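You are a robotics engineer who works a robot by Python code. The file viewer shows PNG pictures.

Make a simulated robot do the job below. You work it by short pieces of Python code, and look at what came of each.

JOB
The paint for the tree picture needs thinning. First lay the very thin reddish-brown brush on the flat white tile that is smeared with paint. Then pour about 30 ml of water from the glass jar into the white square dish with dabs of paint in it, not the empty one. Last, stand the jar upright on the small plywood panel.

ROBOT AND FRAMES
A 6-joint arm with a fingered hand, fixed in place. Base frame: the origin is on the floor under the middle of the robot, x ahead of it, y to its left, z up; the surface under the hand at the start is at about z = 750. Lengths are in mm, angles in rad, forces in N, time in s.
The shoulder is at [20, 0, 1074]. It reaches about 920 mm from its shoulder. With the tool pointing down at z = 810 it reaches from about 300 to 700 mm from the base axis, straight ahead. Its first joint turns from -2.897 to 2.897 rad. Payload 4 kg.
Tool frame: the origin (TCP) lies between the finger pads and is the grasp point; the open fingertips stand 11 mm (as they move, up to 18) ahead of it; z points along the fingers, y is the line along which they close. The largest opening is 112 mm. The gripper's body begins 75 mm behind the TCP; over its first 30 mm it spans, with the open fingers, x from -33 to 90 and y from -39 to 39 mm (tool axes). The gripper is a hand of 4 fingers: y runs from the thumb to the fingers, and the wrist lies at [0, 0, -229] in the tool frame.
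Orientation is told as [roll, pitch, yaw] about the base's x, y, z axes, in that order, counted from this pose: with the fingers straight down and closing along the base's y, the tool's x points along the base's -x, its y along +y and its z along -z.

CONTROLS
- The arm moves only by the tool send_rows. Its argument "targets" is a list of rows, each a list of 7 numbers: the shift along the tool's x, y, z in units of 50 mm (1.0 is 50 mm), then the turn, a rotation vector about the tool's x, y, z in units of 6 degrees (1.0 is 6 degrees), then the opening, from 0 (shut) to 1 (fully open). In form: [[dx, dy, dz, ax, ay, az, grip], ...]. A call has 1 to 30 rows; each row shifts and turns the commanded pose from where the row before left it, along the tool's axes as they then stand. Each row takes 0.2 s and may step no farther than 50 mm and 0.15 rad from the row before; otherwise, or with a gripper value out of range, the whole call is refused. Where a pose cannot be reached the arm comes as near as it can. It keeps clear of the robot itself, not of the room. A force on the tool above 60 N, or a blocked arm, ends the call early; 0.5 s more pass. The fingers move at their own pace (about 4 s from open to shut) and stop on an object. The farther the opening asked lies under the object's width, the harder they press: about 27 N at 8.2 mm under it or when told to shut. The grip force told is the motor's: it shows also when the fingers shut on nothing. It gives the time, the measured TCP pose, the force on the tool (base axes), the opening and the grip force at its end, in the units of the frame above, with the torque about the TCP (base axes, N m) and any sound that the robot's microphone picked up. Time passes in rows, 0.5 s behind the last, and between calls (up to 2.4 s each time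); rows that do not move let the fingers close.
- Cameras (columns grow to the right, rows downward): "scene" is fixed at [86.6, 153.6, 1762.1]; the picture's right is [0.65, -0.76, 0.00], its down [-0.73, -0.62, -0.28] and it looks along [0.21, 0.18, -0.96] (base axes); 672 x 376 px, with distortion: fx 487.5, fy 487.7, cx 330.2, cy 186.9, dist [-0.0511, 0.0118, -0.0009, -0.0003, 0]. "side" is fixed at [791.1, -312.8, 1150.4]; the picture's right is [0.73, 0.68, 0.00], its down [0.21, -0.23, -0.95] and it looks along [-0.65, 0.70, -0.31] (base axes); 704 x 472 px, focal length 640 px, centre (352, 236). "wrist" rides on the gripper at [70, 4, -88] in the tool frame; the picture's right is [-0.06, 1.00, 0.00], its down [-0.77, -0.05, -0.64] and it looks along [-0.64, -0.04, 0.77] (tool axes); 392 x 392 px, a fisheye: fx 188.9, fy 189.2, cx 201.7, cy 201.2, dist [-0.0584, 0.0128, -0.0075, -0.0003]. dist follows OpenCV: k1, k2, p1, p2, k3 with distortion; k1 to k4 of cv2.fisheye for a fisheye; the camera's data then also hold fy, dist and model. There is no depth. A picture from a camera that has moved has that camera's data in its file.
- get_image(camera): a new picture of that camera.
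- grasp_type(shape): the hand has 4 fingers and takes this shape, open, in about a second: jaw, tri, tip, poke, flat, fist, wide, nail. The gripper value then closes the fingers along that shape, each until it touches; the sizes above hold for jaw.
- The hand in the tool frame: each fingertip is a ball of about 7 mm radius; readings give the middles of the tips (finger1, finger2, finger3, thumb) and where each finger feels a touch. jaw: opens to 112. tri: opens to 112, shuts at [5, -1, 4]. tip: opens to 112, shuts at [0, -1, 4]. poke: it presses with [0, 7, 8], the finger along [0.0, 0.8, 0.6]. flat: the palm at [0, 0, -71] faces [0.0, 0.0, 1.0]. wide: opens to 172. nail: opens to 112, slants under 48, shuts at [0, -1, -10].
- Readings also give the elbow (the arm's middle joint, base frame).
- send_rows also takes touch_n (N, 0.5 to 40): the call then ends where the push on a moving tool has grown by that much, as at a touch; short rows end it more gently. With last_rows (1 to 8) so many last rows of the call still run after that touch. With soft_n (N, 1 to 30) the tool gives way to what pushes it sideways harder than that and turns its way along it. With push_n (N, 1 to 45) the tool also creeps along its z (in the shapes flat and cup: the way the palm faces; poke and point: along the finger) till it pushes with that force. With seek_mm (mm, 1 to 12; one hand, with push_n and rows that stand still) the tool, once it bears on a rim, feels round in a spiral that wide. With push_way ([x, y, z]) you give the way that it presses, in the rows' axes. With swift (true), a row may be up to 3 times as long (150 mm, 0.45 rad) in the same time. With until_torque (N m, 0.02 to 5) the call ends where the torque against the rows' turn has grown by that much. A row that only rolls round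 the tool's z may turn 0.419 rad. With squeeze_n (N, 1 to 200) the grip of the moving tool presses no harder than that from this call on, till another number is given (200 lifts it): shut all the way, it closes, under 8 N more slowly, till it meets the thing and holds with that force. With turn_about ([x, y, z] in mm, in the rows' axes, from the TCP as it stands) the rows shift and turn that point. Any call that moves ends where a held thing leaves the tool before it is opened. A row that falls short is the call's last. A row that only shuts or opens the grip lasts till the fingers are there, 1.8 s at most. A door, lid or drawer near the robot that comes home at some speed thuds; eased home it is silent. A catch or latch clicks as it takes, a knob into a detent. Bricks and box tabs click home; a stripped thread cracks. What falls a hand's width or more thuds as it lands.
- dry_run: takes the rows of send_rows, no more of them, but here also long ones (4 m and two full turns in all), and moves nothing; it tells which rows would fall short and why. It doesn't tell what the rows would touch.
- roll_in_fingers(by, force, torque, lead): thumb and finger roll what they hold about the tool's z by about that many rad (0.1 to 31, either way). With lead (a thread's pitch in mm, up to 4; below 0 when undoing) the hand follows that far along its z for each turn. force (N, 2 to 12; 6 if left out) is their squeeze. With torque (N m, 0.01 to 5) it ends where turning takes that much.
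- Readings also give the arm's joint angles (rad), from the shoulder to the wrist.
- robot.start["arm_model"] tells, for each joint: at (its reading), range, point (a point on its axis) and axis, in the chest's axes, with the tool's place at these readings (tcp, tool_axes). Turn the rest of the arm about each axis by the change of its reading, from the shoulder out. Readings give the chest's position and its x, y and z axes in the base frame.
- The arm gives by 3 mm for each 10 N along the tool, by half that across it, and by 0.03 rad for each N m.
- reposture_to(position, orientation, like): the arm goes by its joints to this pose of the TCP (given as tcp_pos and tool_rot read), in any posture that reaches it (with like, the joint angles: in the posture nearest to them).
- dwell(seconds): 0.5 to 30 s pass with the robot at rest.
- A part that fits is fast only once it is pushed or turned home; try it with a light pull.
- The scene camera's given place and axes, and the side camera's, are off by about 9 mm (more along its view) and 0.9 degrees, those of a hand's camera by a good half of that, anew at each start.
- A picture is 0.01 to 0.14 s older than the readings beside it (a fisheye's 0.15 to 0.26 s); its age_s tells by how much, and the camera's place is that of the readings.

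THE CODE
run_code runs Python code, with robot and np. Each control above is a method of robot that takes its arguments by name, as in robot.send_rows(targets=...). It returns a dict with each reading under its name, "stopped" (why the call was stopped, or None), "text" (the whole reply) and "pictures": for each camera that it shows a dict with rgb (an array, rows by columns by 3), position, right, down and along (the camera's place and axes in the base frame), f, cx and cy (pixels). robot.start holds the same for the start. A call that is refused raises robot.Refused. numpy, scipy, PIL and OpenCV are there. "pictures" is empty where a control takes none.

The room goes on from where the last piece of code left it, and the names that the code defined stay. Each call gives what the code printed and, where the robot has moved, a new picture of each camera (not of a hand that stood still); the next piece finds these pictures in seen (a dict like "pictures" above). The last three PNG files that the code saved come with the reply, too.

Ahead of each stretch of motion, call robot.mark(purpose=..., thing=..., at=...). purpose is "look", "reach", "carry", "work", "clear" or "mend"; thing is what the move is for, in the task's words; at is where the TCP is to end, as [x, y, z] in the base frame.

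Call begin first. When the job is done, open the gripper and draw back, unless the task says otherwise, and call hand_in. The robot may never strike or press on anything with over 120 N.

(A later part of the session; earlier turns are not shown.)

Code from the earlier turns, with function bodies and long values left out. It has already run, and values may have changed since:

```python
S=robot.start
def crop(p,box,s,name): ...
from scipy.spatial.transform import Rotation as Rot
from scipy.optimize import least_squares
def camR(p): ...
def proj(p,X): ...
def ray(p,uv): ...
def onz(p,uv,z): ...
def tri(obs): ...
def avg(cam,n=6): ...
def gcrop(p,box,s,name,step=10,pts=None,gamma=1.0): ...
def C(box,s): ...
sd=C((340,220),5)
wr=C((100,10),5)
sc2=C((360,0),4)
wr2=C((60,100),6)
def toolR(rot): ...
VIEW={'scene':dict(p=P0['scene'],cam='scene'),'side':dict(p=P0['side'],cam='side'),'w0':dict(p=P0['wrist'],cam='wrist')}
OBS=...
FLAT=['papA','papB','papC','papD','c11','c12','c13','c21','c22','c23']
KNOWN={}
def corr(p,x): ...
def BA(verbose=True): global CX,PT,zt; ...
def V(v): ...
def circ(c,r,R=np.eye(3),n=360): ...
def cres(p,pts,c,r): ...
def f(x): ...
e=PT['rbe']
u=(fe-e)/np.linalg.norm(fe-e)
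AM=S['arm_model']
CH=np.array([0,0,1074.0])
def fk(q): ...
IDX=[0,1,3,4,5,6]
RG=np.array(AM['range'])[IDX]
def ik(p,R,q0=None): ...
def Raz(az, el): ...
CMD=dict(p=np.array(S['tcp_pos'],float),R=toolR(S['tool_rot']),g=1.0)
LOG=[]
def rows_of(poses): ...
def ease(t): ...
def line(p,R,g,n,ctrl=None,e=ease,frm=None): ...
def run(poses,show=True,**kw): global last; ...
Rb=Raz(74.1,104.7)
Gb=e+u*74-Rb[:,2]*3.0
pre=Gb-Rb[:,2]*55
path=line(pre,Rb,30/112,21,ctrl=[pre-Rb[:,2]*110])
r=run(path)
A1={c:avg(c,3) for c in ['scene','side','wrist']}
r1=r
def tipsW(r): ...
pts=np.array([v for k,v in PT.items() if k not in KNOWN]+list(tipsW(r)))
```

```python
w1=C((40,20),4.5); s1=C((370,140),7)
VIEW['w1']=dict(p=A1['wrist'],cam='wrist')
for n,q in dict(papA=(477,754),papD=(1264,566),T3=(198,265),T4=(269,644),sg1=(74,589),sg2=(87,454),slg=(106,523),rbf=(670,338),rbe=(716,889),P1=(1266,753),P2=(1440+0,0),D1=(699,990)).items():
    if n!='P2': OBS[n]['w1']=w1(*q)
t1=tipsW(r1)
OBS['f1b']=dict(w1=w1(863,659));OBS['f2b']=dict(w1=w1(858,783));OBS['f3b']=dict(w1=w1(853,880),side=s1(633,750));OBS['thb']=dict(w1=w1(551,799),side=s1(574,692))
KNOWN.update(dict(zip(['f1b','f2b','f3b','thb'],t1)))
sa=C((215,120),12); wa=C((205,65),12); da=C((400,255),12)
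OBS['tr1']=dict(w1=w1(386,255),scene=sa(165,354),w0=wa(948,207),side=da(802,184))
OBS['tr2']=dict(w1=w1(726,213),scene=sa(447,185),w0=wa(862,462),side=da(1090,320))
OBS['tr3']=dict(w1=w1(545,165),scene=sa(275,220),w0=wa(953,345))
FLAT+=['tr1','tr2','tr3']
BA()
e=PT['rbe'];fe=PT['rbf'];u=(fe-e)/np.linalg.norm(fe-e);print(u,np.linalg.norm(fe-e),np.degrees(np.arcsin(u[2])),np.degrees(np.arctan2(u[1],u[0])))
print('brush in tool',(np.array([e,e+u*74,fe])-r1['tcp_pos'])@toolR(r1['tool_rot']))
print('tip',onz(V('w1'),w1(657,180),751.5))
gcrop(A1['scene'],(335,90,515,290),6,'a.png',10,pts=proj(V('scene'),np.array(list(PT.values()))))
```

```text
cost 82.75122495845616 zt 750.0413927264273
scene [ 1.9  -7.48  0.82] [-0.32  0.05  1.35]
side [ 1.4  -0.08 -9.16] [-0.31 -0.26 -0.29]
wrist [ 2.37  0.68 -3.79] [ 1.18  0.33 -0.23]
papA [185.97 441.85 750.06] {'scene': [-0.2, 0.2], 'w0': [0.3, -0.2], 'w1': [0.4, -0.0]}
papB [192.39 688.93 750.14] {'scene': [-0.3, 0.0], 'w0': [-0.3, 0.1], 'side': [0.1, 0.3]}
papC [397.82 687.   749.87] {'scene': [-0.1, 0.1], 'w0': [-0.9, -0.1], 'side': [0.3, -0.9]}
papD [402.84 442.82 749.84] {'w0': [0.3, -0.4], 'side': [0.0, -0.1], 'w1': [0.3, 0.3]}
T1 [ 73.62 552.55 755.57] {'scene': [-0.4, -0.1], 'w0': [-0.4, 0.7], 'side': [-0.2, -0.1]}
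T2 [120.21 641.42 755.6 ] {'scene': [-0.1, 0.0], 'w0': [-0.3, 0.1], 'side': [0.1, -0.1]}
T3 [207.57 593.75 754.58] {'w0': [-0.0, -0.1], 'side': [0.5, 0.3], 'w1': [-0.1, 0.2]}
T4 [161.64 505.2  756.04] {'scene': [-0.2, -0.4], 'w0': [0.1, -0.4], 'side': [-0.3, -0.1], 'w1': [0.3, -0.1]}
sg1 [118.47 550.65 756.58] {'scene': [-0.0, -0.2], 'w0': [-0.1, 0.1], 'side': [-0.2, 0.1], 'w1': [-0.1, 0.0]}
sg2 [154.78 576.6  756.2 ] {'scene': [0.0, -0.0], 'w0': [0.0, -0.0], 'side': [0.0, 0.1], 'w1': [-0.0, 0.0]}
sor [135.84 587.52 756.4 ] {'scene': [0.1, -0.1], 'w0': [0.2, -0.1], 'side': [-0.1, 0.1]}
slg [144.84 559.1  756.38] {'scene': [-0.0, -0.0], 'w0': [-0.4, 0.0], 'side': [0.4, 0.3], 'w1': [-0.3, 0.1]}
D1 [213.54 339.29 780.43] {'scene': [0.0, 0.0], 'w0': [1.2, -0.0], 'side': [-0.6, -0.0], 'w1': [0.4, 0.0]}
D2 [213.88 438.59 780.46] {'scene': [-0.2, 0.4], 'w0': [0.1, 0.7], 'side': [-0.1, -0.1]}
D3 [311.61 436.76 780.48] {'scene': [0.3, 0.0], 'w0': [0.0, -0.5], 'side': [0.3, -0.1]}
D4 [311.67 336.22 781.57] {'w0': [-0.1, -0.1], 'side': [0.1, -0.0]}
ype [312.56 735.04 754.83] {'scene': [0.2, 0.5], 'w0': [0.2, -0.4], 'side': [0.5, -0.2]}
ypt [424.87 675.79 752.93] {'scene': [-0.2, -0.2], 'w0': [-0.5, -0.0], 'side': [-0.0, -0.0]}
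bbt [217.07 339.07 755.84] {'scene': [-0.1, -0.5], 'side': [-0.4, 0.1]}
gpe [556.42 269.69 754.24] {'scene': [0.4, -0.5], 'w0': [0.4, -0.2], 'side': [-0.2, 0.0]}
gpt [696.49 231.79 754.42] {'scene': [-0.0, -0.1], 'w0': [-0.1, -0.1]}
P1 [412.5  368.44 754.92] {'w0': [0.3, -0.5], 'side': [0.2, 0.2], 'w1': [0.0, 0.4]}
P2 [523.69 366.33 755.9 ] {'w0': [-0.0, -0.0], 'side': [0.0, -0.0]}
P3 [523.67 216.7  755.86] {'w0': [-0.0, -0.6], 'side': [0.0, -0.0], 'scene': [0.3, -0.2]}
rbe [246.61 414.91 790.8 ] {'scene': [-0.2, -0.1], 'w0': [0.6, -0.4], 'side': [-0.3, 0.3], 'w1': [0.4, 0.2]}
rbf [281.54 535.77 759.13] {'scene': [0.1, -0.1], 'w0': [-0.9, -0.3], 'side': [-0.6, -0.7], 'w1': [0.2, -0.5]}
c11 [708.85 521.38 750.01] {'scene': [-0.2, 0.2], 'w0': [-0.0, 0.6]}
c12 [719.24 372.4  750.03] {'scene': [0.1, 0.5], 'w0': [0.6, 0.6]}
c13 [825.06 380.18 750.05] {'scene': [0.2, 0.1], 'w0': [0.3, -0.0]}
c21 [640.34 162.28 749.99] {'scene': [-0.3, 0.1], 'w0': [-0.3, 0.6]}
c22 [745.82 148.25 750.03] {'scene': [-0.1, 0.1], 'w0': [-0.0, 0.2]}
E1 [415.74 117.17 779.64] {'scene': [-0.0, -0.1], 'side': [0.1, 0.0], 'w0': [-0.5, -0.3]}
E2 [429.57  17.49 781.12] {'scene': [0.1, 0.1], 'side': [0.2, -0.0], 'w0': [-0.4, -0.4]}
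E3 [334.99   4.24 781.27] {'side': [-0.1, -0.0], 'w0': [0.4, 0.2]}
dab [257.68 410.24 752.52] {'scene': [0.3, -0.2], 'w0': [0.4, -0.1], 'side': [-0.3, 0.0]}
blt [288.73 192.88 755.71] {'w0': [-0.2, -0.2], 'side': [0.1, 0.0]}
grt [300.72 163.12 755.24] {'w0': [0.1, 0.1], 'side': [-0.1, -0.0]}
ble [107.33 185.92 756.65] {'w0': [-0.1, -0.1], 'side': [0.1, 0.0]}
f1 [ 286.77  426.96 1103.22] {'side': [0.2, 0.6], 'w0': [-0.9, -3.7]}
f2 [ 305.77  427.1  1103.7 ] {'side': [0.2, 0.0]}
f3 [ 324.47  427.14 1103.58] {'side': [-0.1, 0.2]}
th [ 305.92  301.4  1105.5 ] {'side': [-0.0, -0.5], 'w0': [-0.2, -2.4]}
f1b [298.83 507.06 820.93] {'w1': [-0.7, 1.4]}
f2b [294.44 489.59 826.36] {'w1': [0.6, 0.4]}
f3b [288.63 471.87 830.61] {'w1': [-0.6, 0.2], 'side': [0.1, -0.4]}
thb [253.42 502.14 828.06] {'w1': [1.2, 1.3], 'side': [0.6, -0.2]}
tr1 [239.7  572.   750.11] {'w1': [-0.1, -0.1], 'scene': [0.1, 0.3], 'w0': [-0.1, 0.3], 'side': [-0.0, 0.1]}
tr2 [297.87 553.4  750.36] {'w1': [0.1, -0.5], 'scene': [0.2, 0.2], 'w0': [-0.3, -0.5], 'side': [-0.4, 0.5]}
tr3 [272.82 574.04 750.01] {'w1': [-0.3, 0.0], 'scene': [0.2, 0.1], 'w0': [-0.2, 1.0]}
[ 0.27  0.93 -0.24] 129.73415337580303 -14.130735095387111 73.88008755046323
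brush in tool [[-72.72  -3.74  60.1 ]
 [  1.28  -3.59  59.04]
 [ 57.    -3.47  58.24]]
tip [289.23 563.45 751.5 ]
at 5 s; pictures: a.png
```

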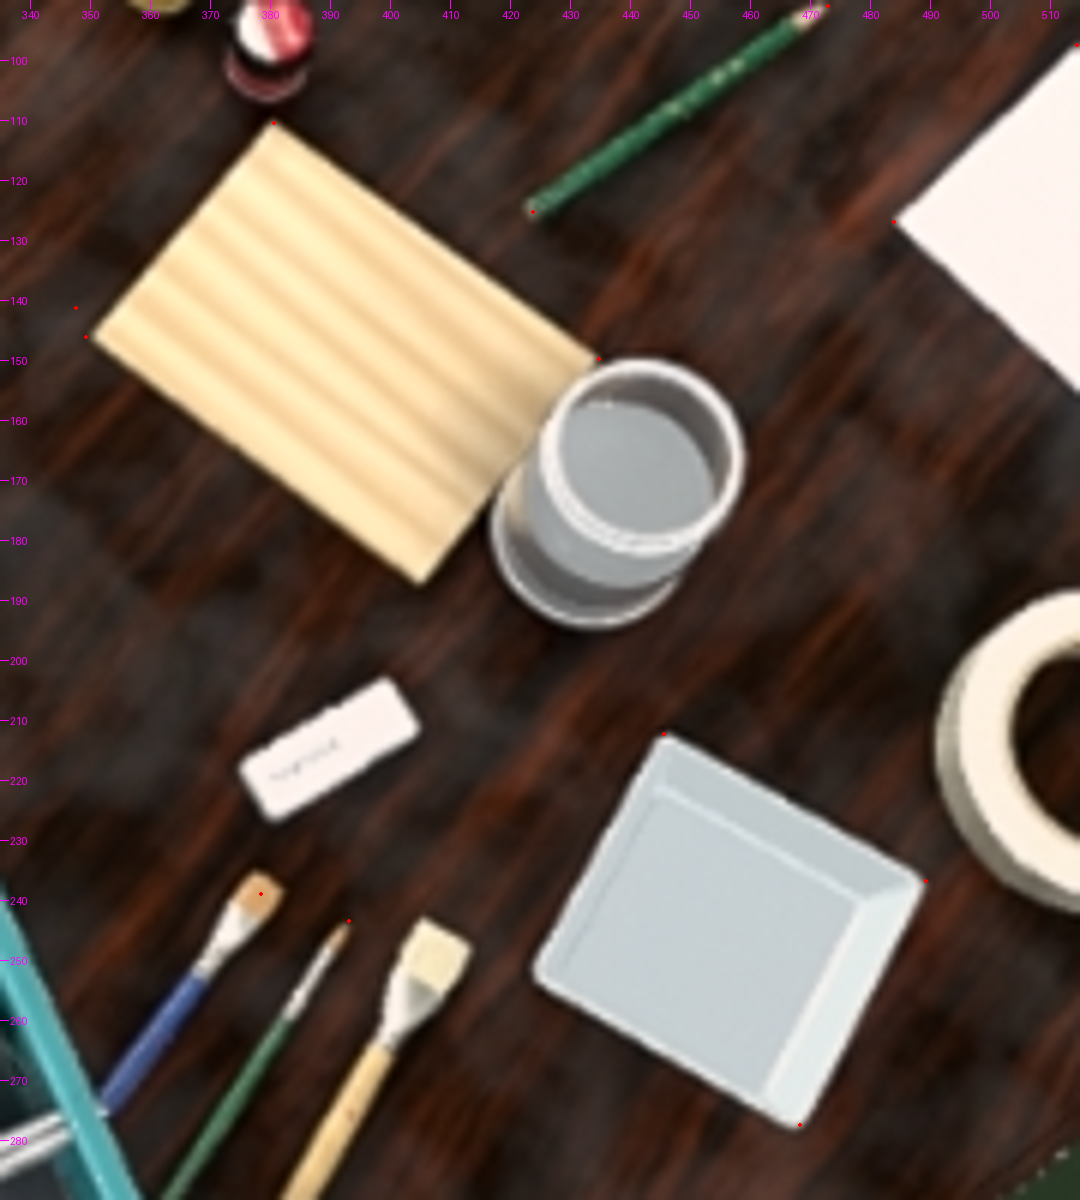

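```python
c1=C((335,90),6)
OBS['f1'].pop('w0');OBS['th'].pop('w0')
OBS['P1']['scene']=c1(89,337);OBS['P2']['scene']=c1(272,119);OBS['P4']=dict(scene=c1(421,587),w0=wr(232,709))
OBS['E3']['scene']=c1(799,1131);OBS['blt']['scene']=c1(259,893);OBS['grt']['scene']=c1(349,922)
BA(False)
e=PT['rbe'];fe=PT['rbf'];u=(fe-e)/np.linalg.norm(fe-e)
bt=(np.array([e,e+u*74,fe])-r1['tcp_pos'])@toolR(r1['tool_rot']);print(bt)
d=np.array([1.0,bt[1,1]+0.2,bt[1,2]-3.0])
Gb=CMD['p']+toolR(r1['tool_rot'])@d; print(Gb)
robot.mark(purpose='reach',thing='very thin reddish-brown brush',at=Gb.tolist())
r=run(line(Gb,Rb,22/112,8,ctrl=[Gb-Rb[:,2]*25]))
A2={c:avg(c,2) for c in ['side','wrist']}; r2=r
pts=np.array([v for k,v in PT.items() if k not in KNOWN]+list(tipsW(r)))
gcrop(A2['wrist'],(60,0,340,300),4.5,'a.png',20,pts=proj(corr(A2['wrist'],CX['wrist']),pts))
gcrop(A2['side'],(400,235,510,305),11,'b.png',10,pts=proj(V('side'),pts))
```

```text
cost 65.22646782239907 zt 750.2090395494971
scene [ 3.4  -9.62  1.18] [-0.43 -0.02  1.33]
side [ 1.48  0.04 -9.27] [-0.3  -0.27 -0.27]
wrist [ 2.7   1.27 -3.61] [ 1.26  0.29 -0.26]
[[-72.94  -3.61  59.95]
 [  1.06  -3.45  58.9 ]
 [ 56.65  -3.34  58.11]]
[267.77 483.03 774.64]
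clock: 6.8
tcp_pos: [268.2, 482.9, 772.7]
tool_rot: [-0.001, -0.261, -1.85]
contact_force: [0.3, 0.0, 0.0]
wrist_torque: [0.01, 0.02, 0.02]
finger_gap: 22.7
grip_force: 0.0
shape: jaw
fingertips: [[19.0, 18.1, 4.8], [-0.3, 17.9, 3.9], [-18.9, 17.4, 3.4], [0.0, -19.3, 3.1]]
joint angles: [-1.124, 1.164, 0.0, 1.248, 0.075, 0.986, 1.346]
elbow: [185.5, 335.9, 1198.1]
joints allow a turn about the tool's z of: [1.571, -4.363]
chest position: [-0.1, 0.1, 1074.4]
chest axes: [[1.0, 0.0, 0.0], [0.0, 1.0, 0.0], [0.0, 0.0, 1.0]]
stopped None err [ 0.43 -0.13 -1.94] [ 0.08 -0.25  0.09]
at 7 s; pictures: scene, wrist, side, a.png, b.png
```

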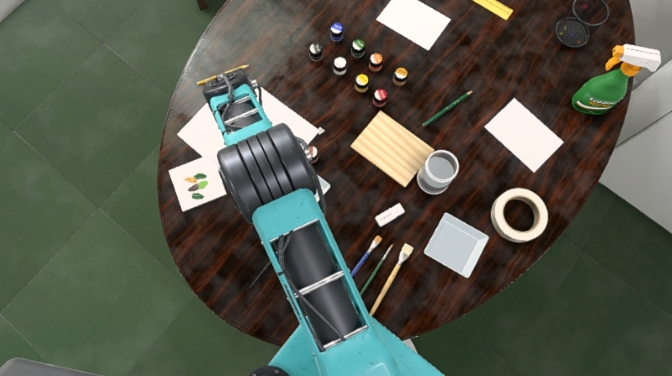

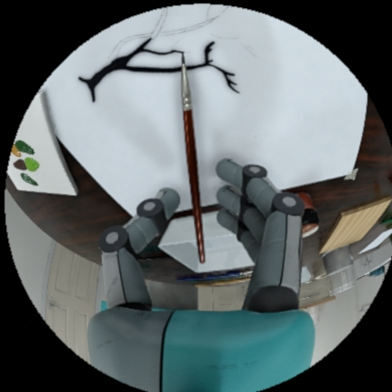

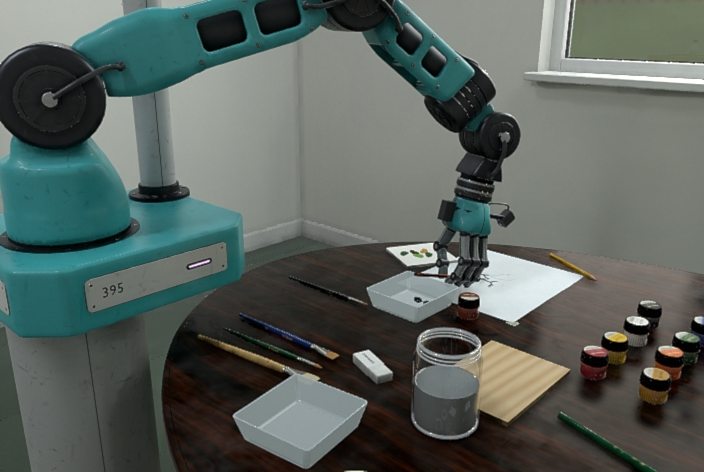

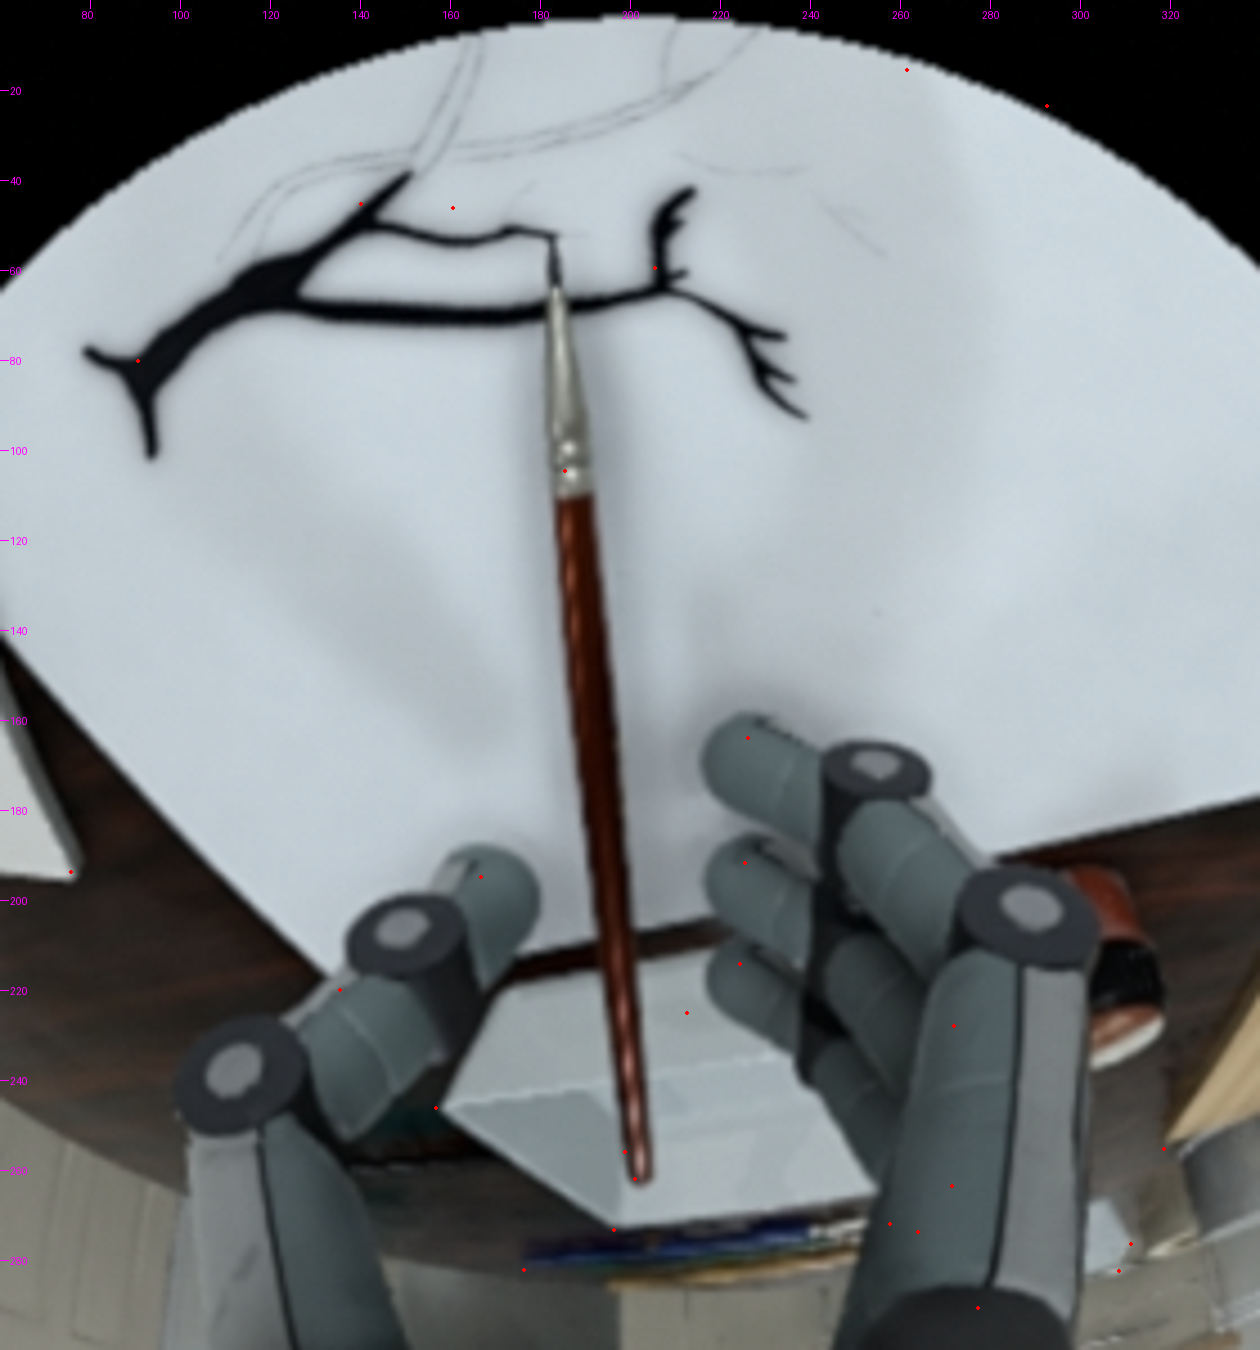

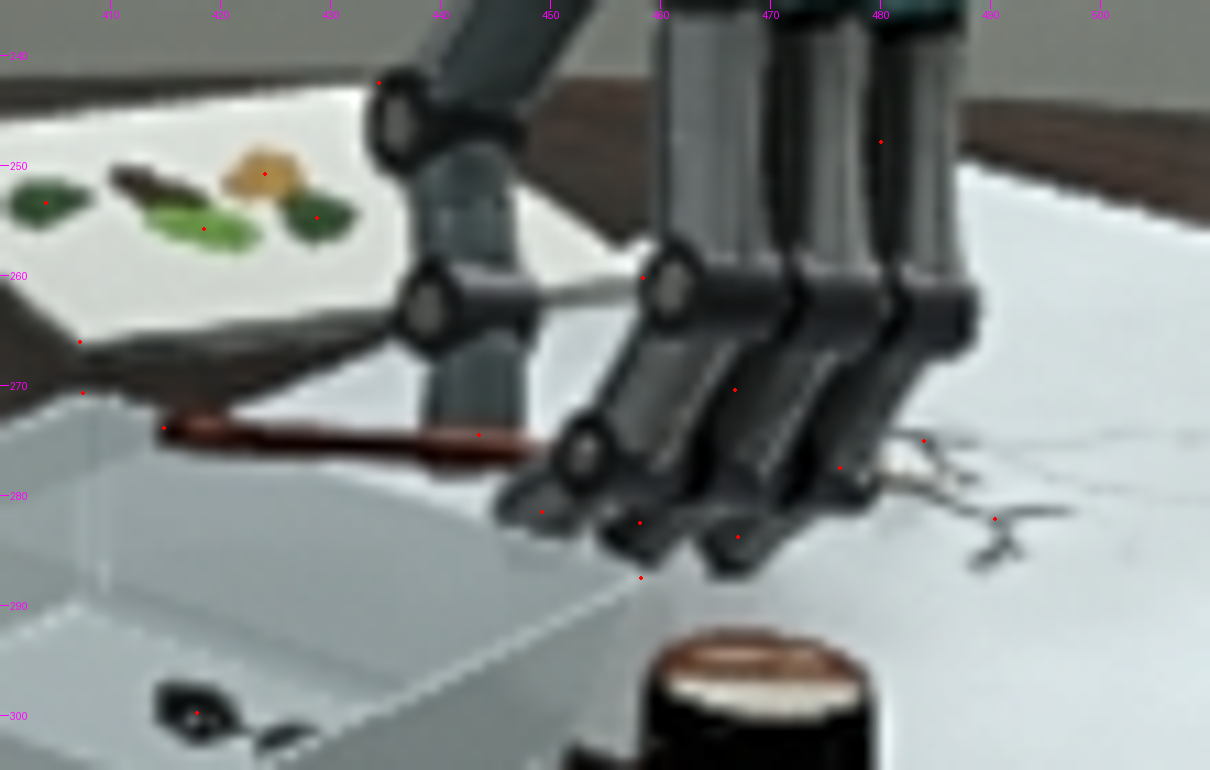

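```python
G2=Gb-Rb[:,2]*1.3
robot.mark(purpose='reach',thing='very thin reddish-brown brush',at=G2.tolist())
r=run([(G2,Rb,0.0)]*8,squeeze_n=6)
A3={c:avg(c,2) for c in ['side','wrist']}; r3=r
gcrop(A3['wrist'],(60,0,340,300),4.5,'a.png',20)
gcrop(A3['side'],(400,235,510,305),11,'b.png',10)
```

```text
clock: 8.6
tcp_pos: [267.8, 483.4, 773.5]
tool_rot: [-0.001, -0.261, -1.85]
contact_force: [0.1, -0.1, -0.4]
mean force: [0.02, -0.26, 0.11]
wrist_torque: [0.01, 0.0, 0.05]
finger_gap: 0.4
grip_force: 5.8
shape: jaw
fingertips: [[19.0, 7.3, 5.4], [0.3, 7.7, 4.9], [-19.3, 8.4, 5.9], [-0.1, -7.8, 3.2]]
touch: [[18.7, 3.0, 3.8], [0.2, 2.9, 2.2], [-19.4, 3.3, 3.0], [0.0, -3.1, 2.2]]
joint angles: [-1.126, 1.162, 0.0, 1.246, 0.075, 0.988, 1.347]
elbow: [182.0, 335.8, 1193.8]
joints allow a turn about the tool's z of: [1.571, -4.363]
chest position: [-0.1, 0.1, 1074.4]
chest axes: [[1.0, 0.0, 0.0], [0.0, 1.0, 0.0], [0.0, 0.0, 1.0]]
stopped None err [-0.06  0.05 -2.39] [ 0.08 -0.25  0.09]
at 9 s; pictures: scene, wrist, side, a.png, b.png
```

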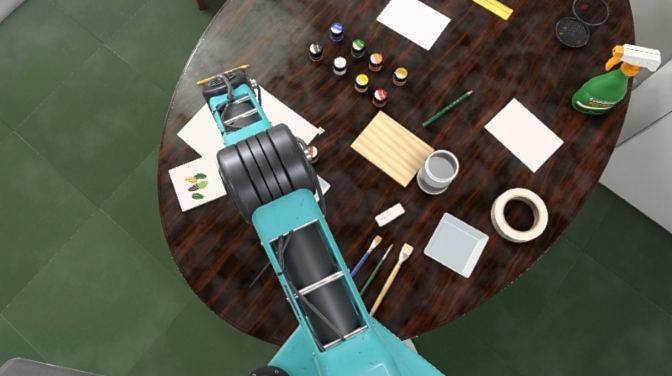

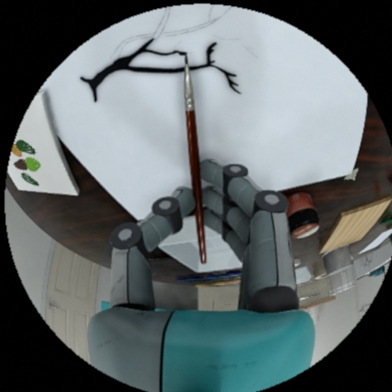

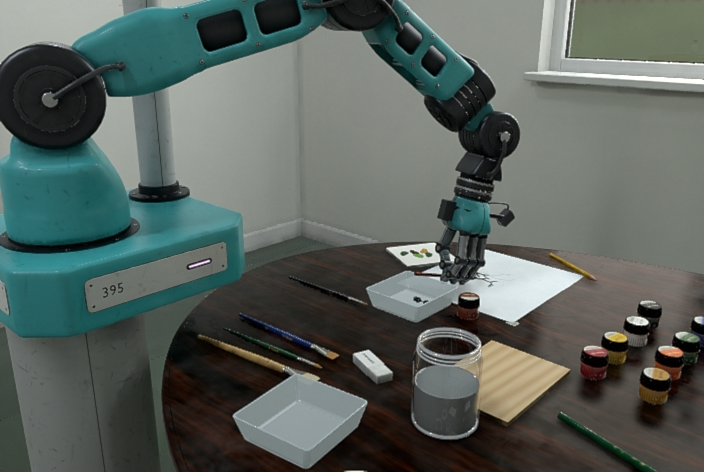

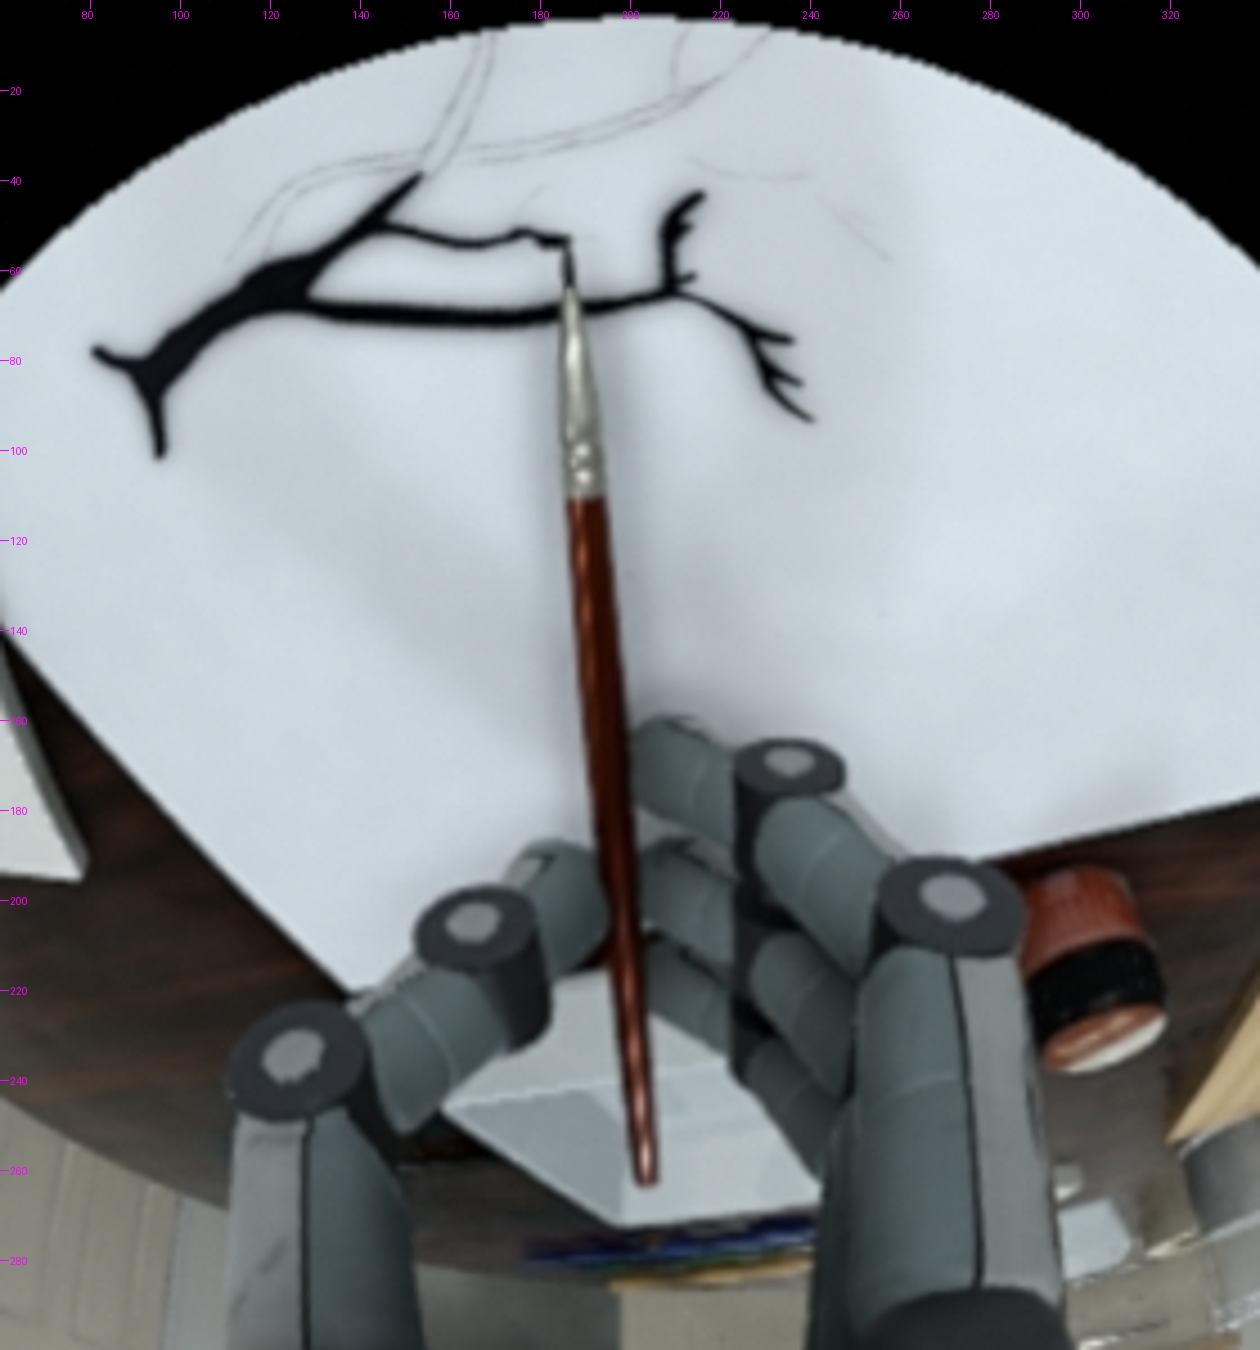

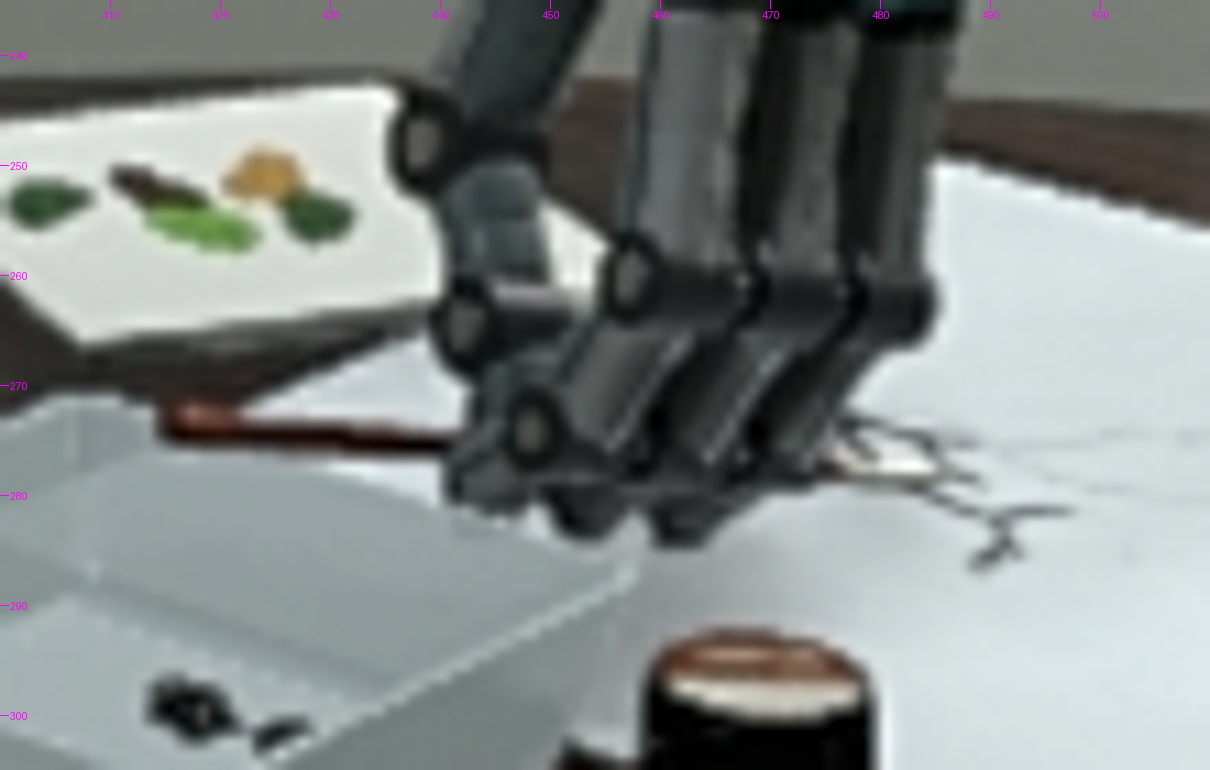

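```python
Tc=np.mean([PT[k] for k in ['T1','T2','T3','T4']],0); dg=PT['T2']-PT['T4']; azt=np.degrees(np.arctan2(dg[1],dg[0])); print(Tc,azt)
Rt=Raz(azt,90); Pl=Tc-Rt[:,0]*13; Pl[2]=768.5
robot.mark(purpose='carry',thing='very thin reddish-brown brush',at=Pl.tolist())
path=line(Pl+[0,0,11],Rt,0.0,20,ctrl=[G2+[0,0,75],Pl+[0,0,70]])
r=run(path)
A4={c:avg(c,2) for c in ['side','wrist','scene']}; r4=r
pts=np.array([v for k,v in PT.items() if k not in KNOWN]+list(tipsW(r)))
gcrop(A4['wrist'],(60,0,340,300),4.5,'a.png',20,pts=proj(corr(A4['wrist'],CX['wrist']),pts))
gcrop(A4['side'],(370,205,480,275),11,'b.png',10,pts=proj(V('side'),pts))
```

```text
[140.77 572.99 755.68] 106.92966608719554
clock: 13.1
tcp_pos: [145.7, 561.3, 780.3]
tool_rot: [-0.002, 0.001, -1.283]
contact_force: [0.8, 0.2, 0.8]
wrist_torque: [-0.01, 0.01, 0.03]
finger_gap: 0.4
grip_force: 5.9
shape: jaw
fingertips: [[18.9, 6.3, 5.4], [0.2, 7.5, 4.9], [-18.8, 7.1, 5.3], [-0.1, -8.7, 3.3]]
touch: [[19.5, 3.5, 3.1], [0.1, 3.9, 2.7], [-19.1, 3.5, 2.6], [0.0, -3.9, 1.7]]
joint angles: [-1.349, 1.08, 0.0, 1.401, -0.005, 0.66, 1.065]
elbow: [100.9, 352.4, 1224.7]
joints allow a turn about the tool's z of: [1.92, -4.014]
chest position: [-0.1, 0.1, 1074.4]
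chest axes: [[1.0, 0.0, 0.0], [0.0, 1.0, 0.0], [0.0, 0.0, 1.0]]
stopped None err [1.15 0.75 0.8 ] [0.11 0.06 0.44]
at 13 s; pictures: scene, wrist, side, a.png, b.png
```

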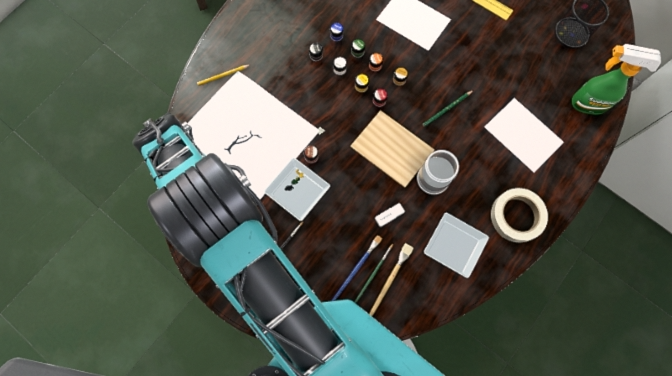

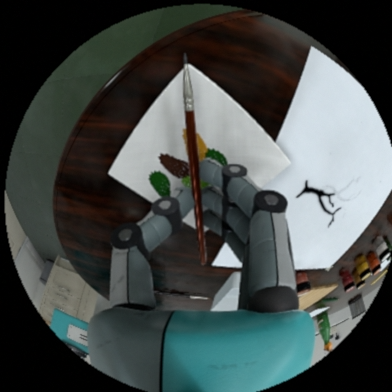

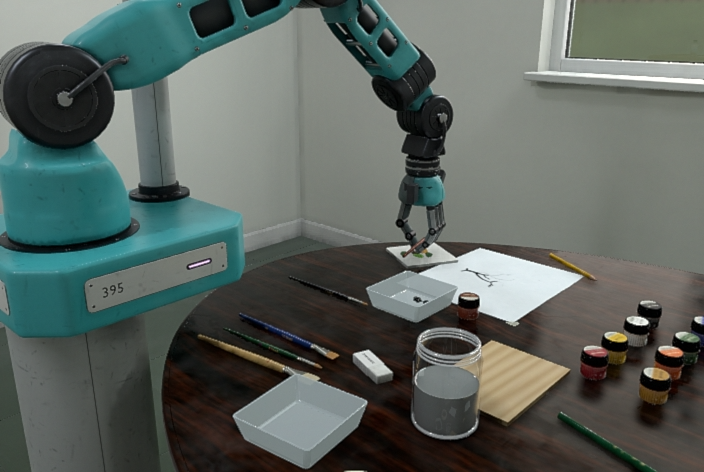

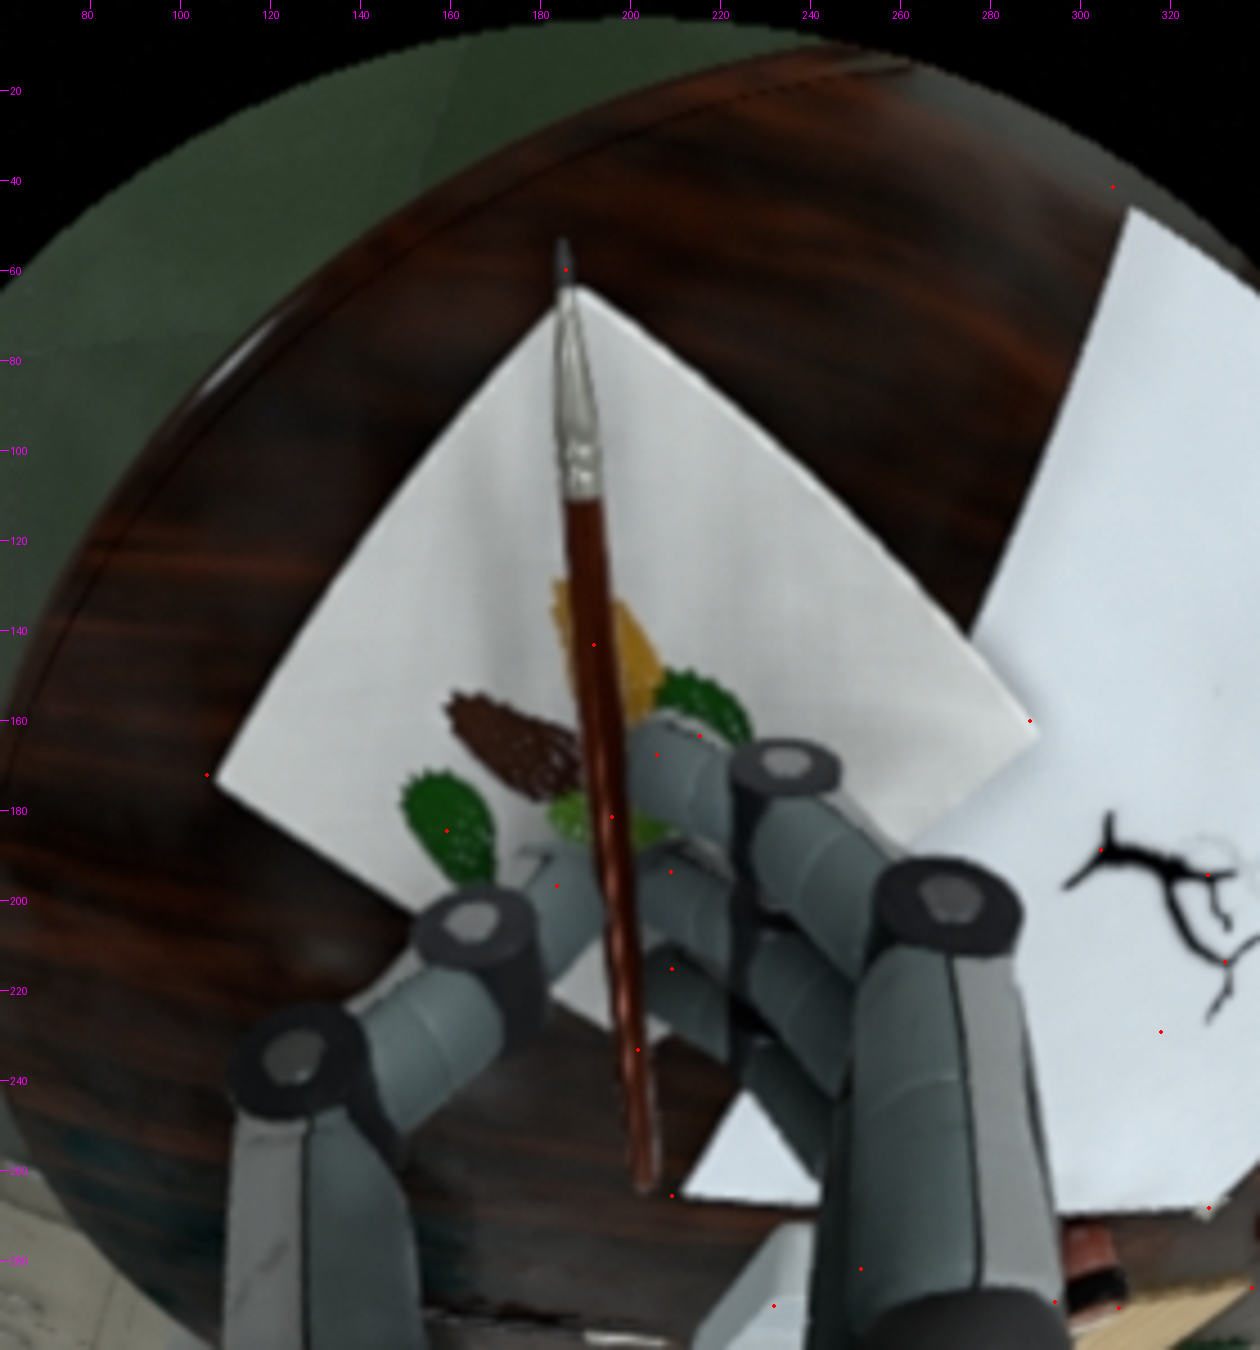

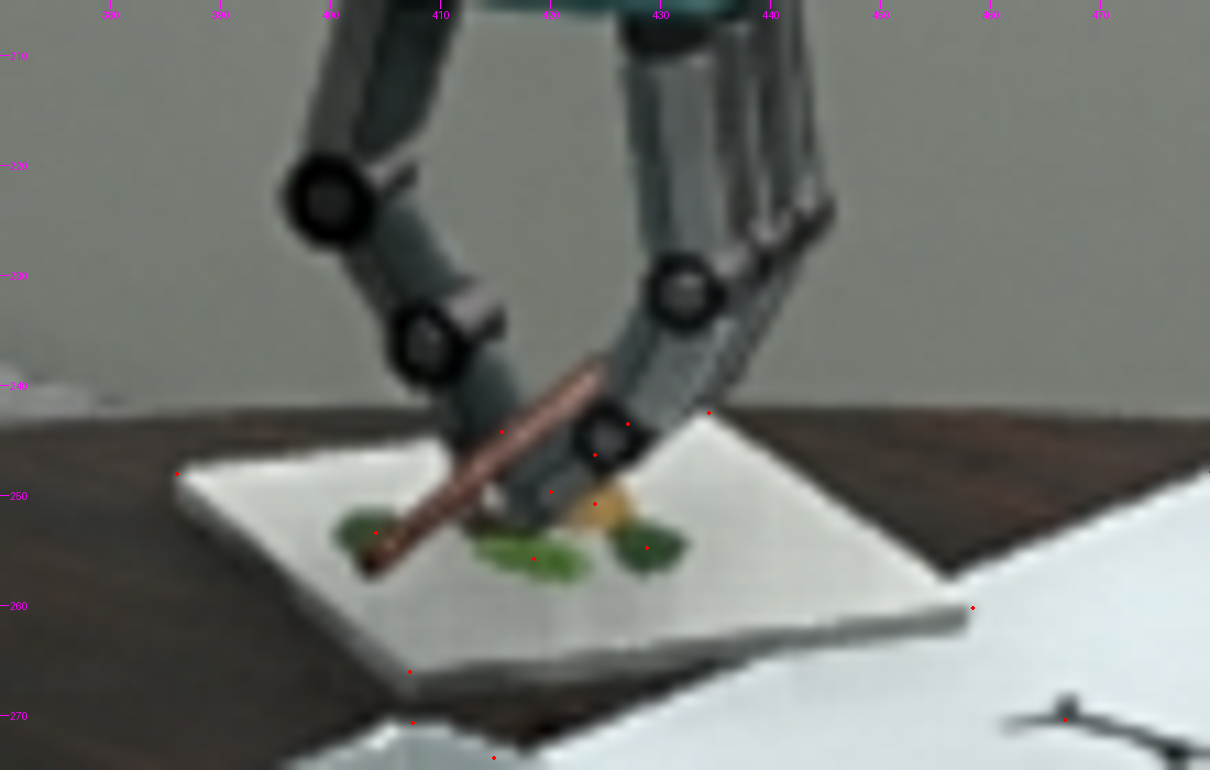

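```python
robot.mark(purpose='carry',thing='very thin reddish-brown brush',at=Pl.tolist())
r=run(line(Pl+[0,0,-1.0],Rt,0.0,8,e=lambda t:np.sin(t*np.pi/2)),touch_n=2.0)
A5={c:avg(c,2) for c in ['side','wrist']}; r5=r
gcrop(A5['side'],(370,205,480,275),11,'b.png',10)
```

```text
clock: 14.9
tcp_pos: [144.8, 560.5, 769.1]
tool_rot: [-0.002, 0.001, -1.283]
contact_force: [-0.4, -0.5, 0.2]
wrist_torque: [-0.01, -0.02, -0.03]
finger_gap: 0.4
grip_force: 6.1
shape: jaw
fingertips: [[18.9, 6.3, 5.4], [0.2, 7.5, 4.9], [-18.8, 7.1, 5.3], [-0.1, -8.7, 3.3]]
touch: [[19.4, 3.2, 3.2], [-0.5, 3.9, 3.2], [-19.0, 3.4, 2.7], [0.1, -2.9, 1.7]]
joint angles: [-1.349, 1.103, 0.0, 1.393, -0.005, 0.646, 1.065]
elbow: [102.3, 354.4, 1217.7]
joints allow a turn about the tool's z of: [1.92, -4.014]
chest position: [-0.1, 0.1, 1074.4]
chest axes: [[1.0, 0.0, 0.0], [0.0, 1.0, 0.0], [0.0, 0.0, 1.0]]
stopped None err [ 0.25 -0.05  1.6 ] [0.11 0.06 0.44]
at 15 s; pictures: scene, wrist, side, b.png
```

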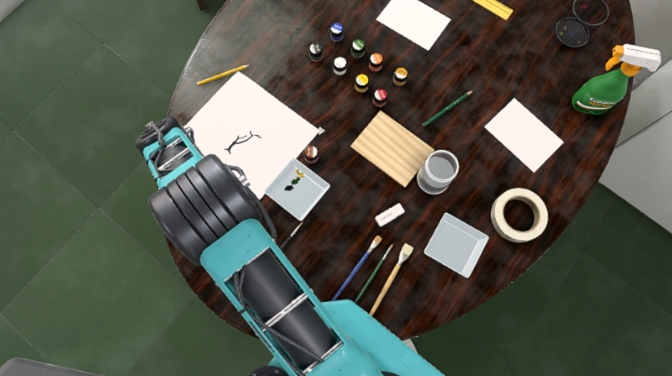

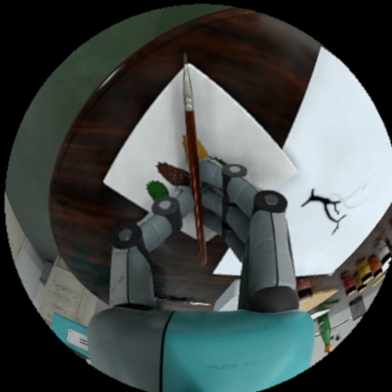

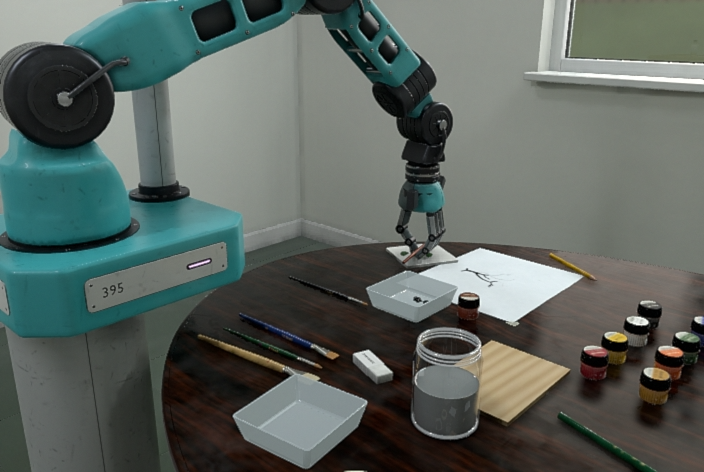

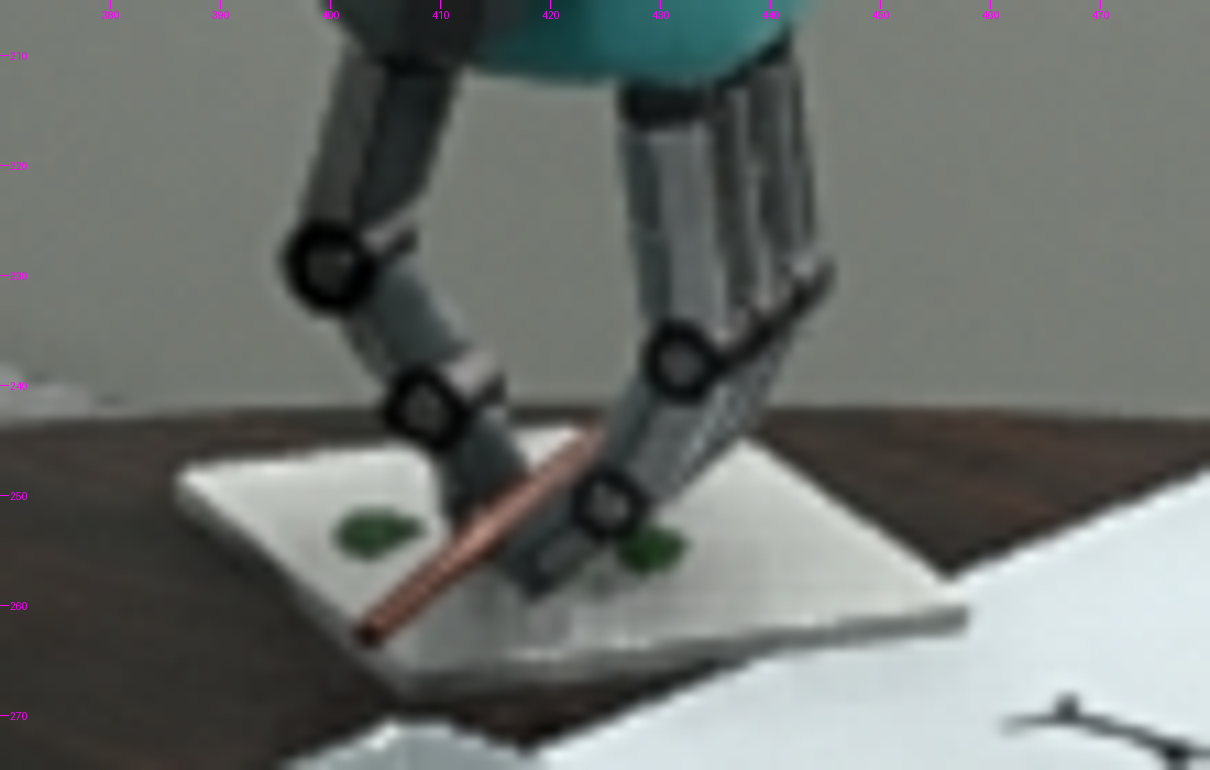

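```python
p=CMD['p'].copy()
robot.mark(purpose='clear',thing='very thin reddish-brown brush',at=p.tolist())
r=run([(p,Rt,13/112)]*6)
A6={c:avg(c,2) for c in ['side','wrist']}; r6=r
gcrop(A6['wrist'],(60,0,340,300),4.5,'a.png',20)
gcrop(A6['side'],(370,205,480,275),11,'b.png',10)
```

```text
clock: 17.3
tcp_pos: [144.7, 560.6, 768.9]
tool_rot: [-0.005, 0.0, -1.275]
contact_force: [-0.2, -1.4, 0.2]
mean force: [-0.14, -0.05, 0.51]
wrist_torque: [0.0, 0.02, -0.01]
finger_gap: 12.4
grip_force: 0.0
shape: jaw
fingertips: [[19.3, 13.8, 5.4], [0.1, 13.3, 5.3], [-18.4, 13.2, 4.5], [0.2, -16.1, 3.1]]
joint angles: [-1.349, 1.105, 0.0, 1.393, -0.005, 0.646, 1.056]
elbow: [102.3, 354.4, 1217.7]
joints allow a turn about the tool's z of: [1.92, -4.014]
chest position: [-0.1, 0.1, 1074.4]
chest axes: [[1.0, 0.0, 0.0], [0.0, 1.0, 0.0], [0.0, 0.0, 1.0]]
stopped None err [0.15 0.05 1.4 ] [ 0.29 -0.   -0.02]
at 17 s; pictures: scene, wrist, side, a.png, b.png
```

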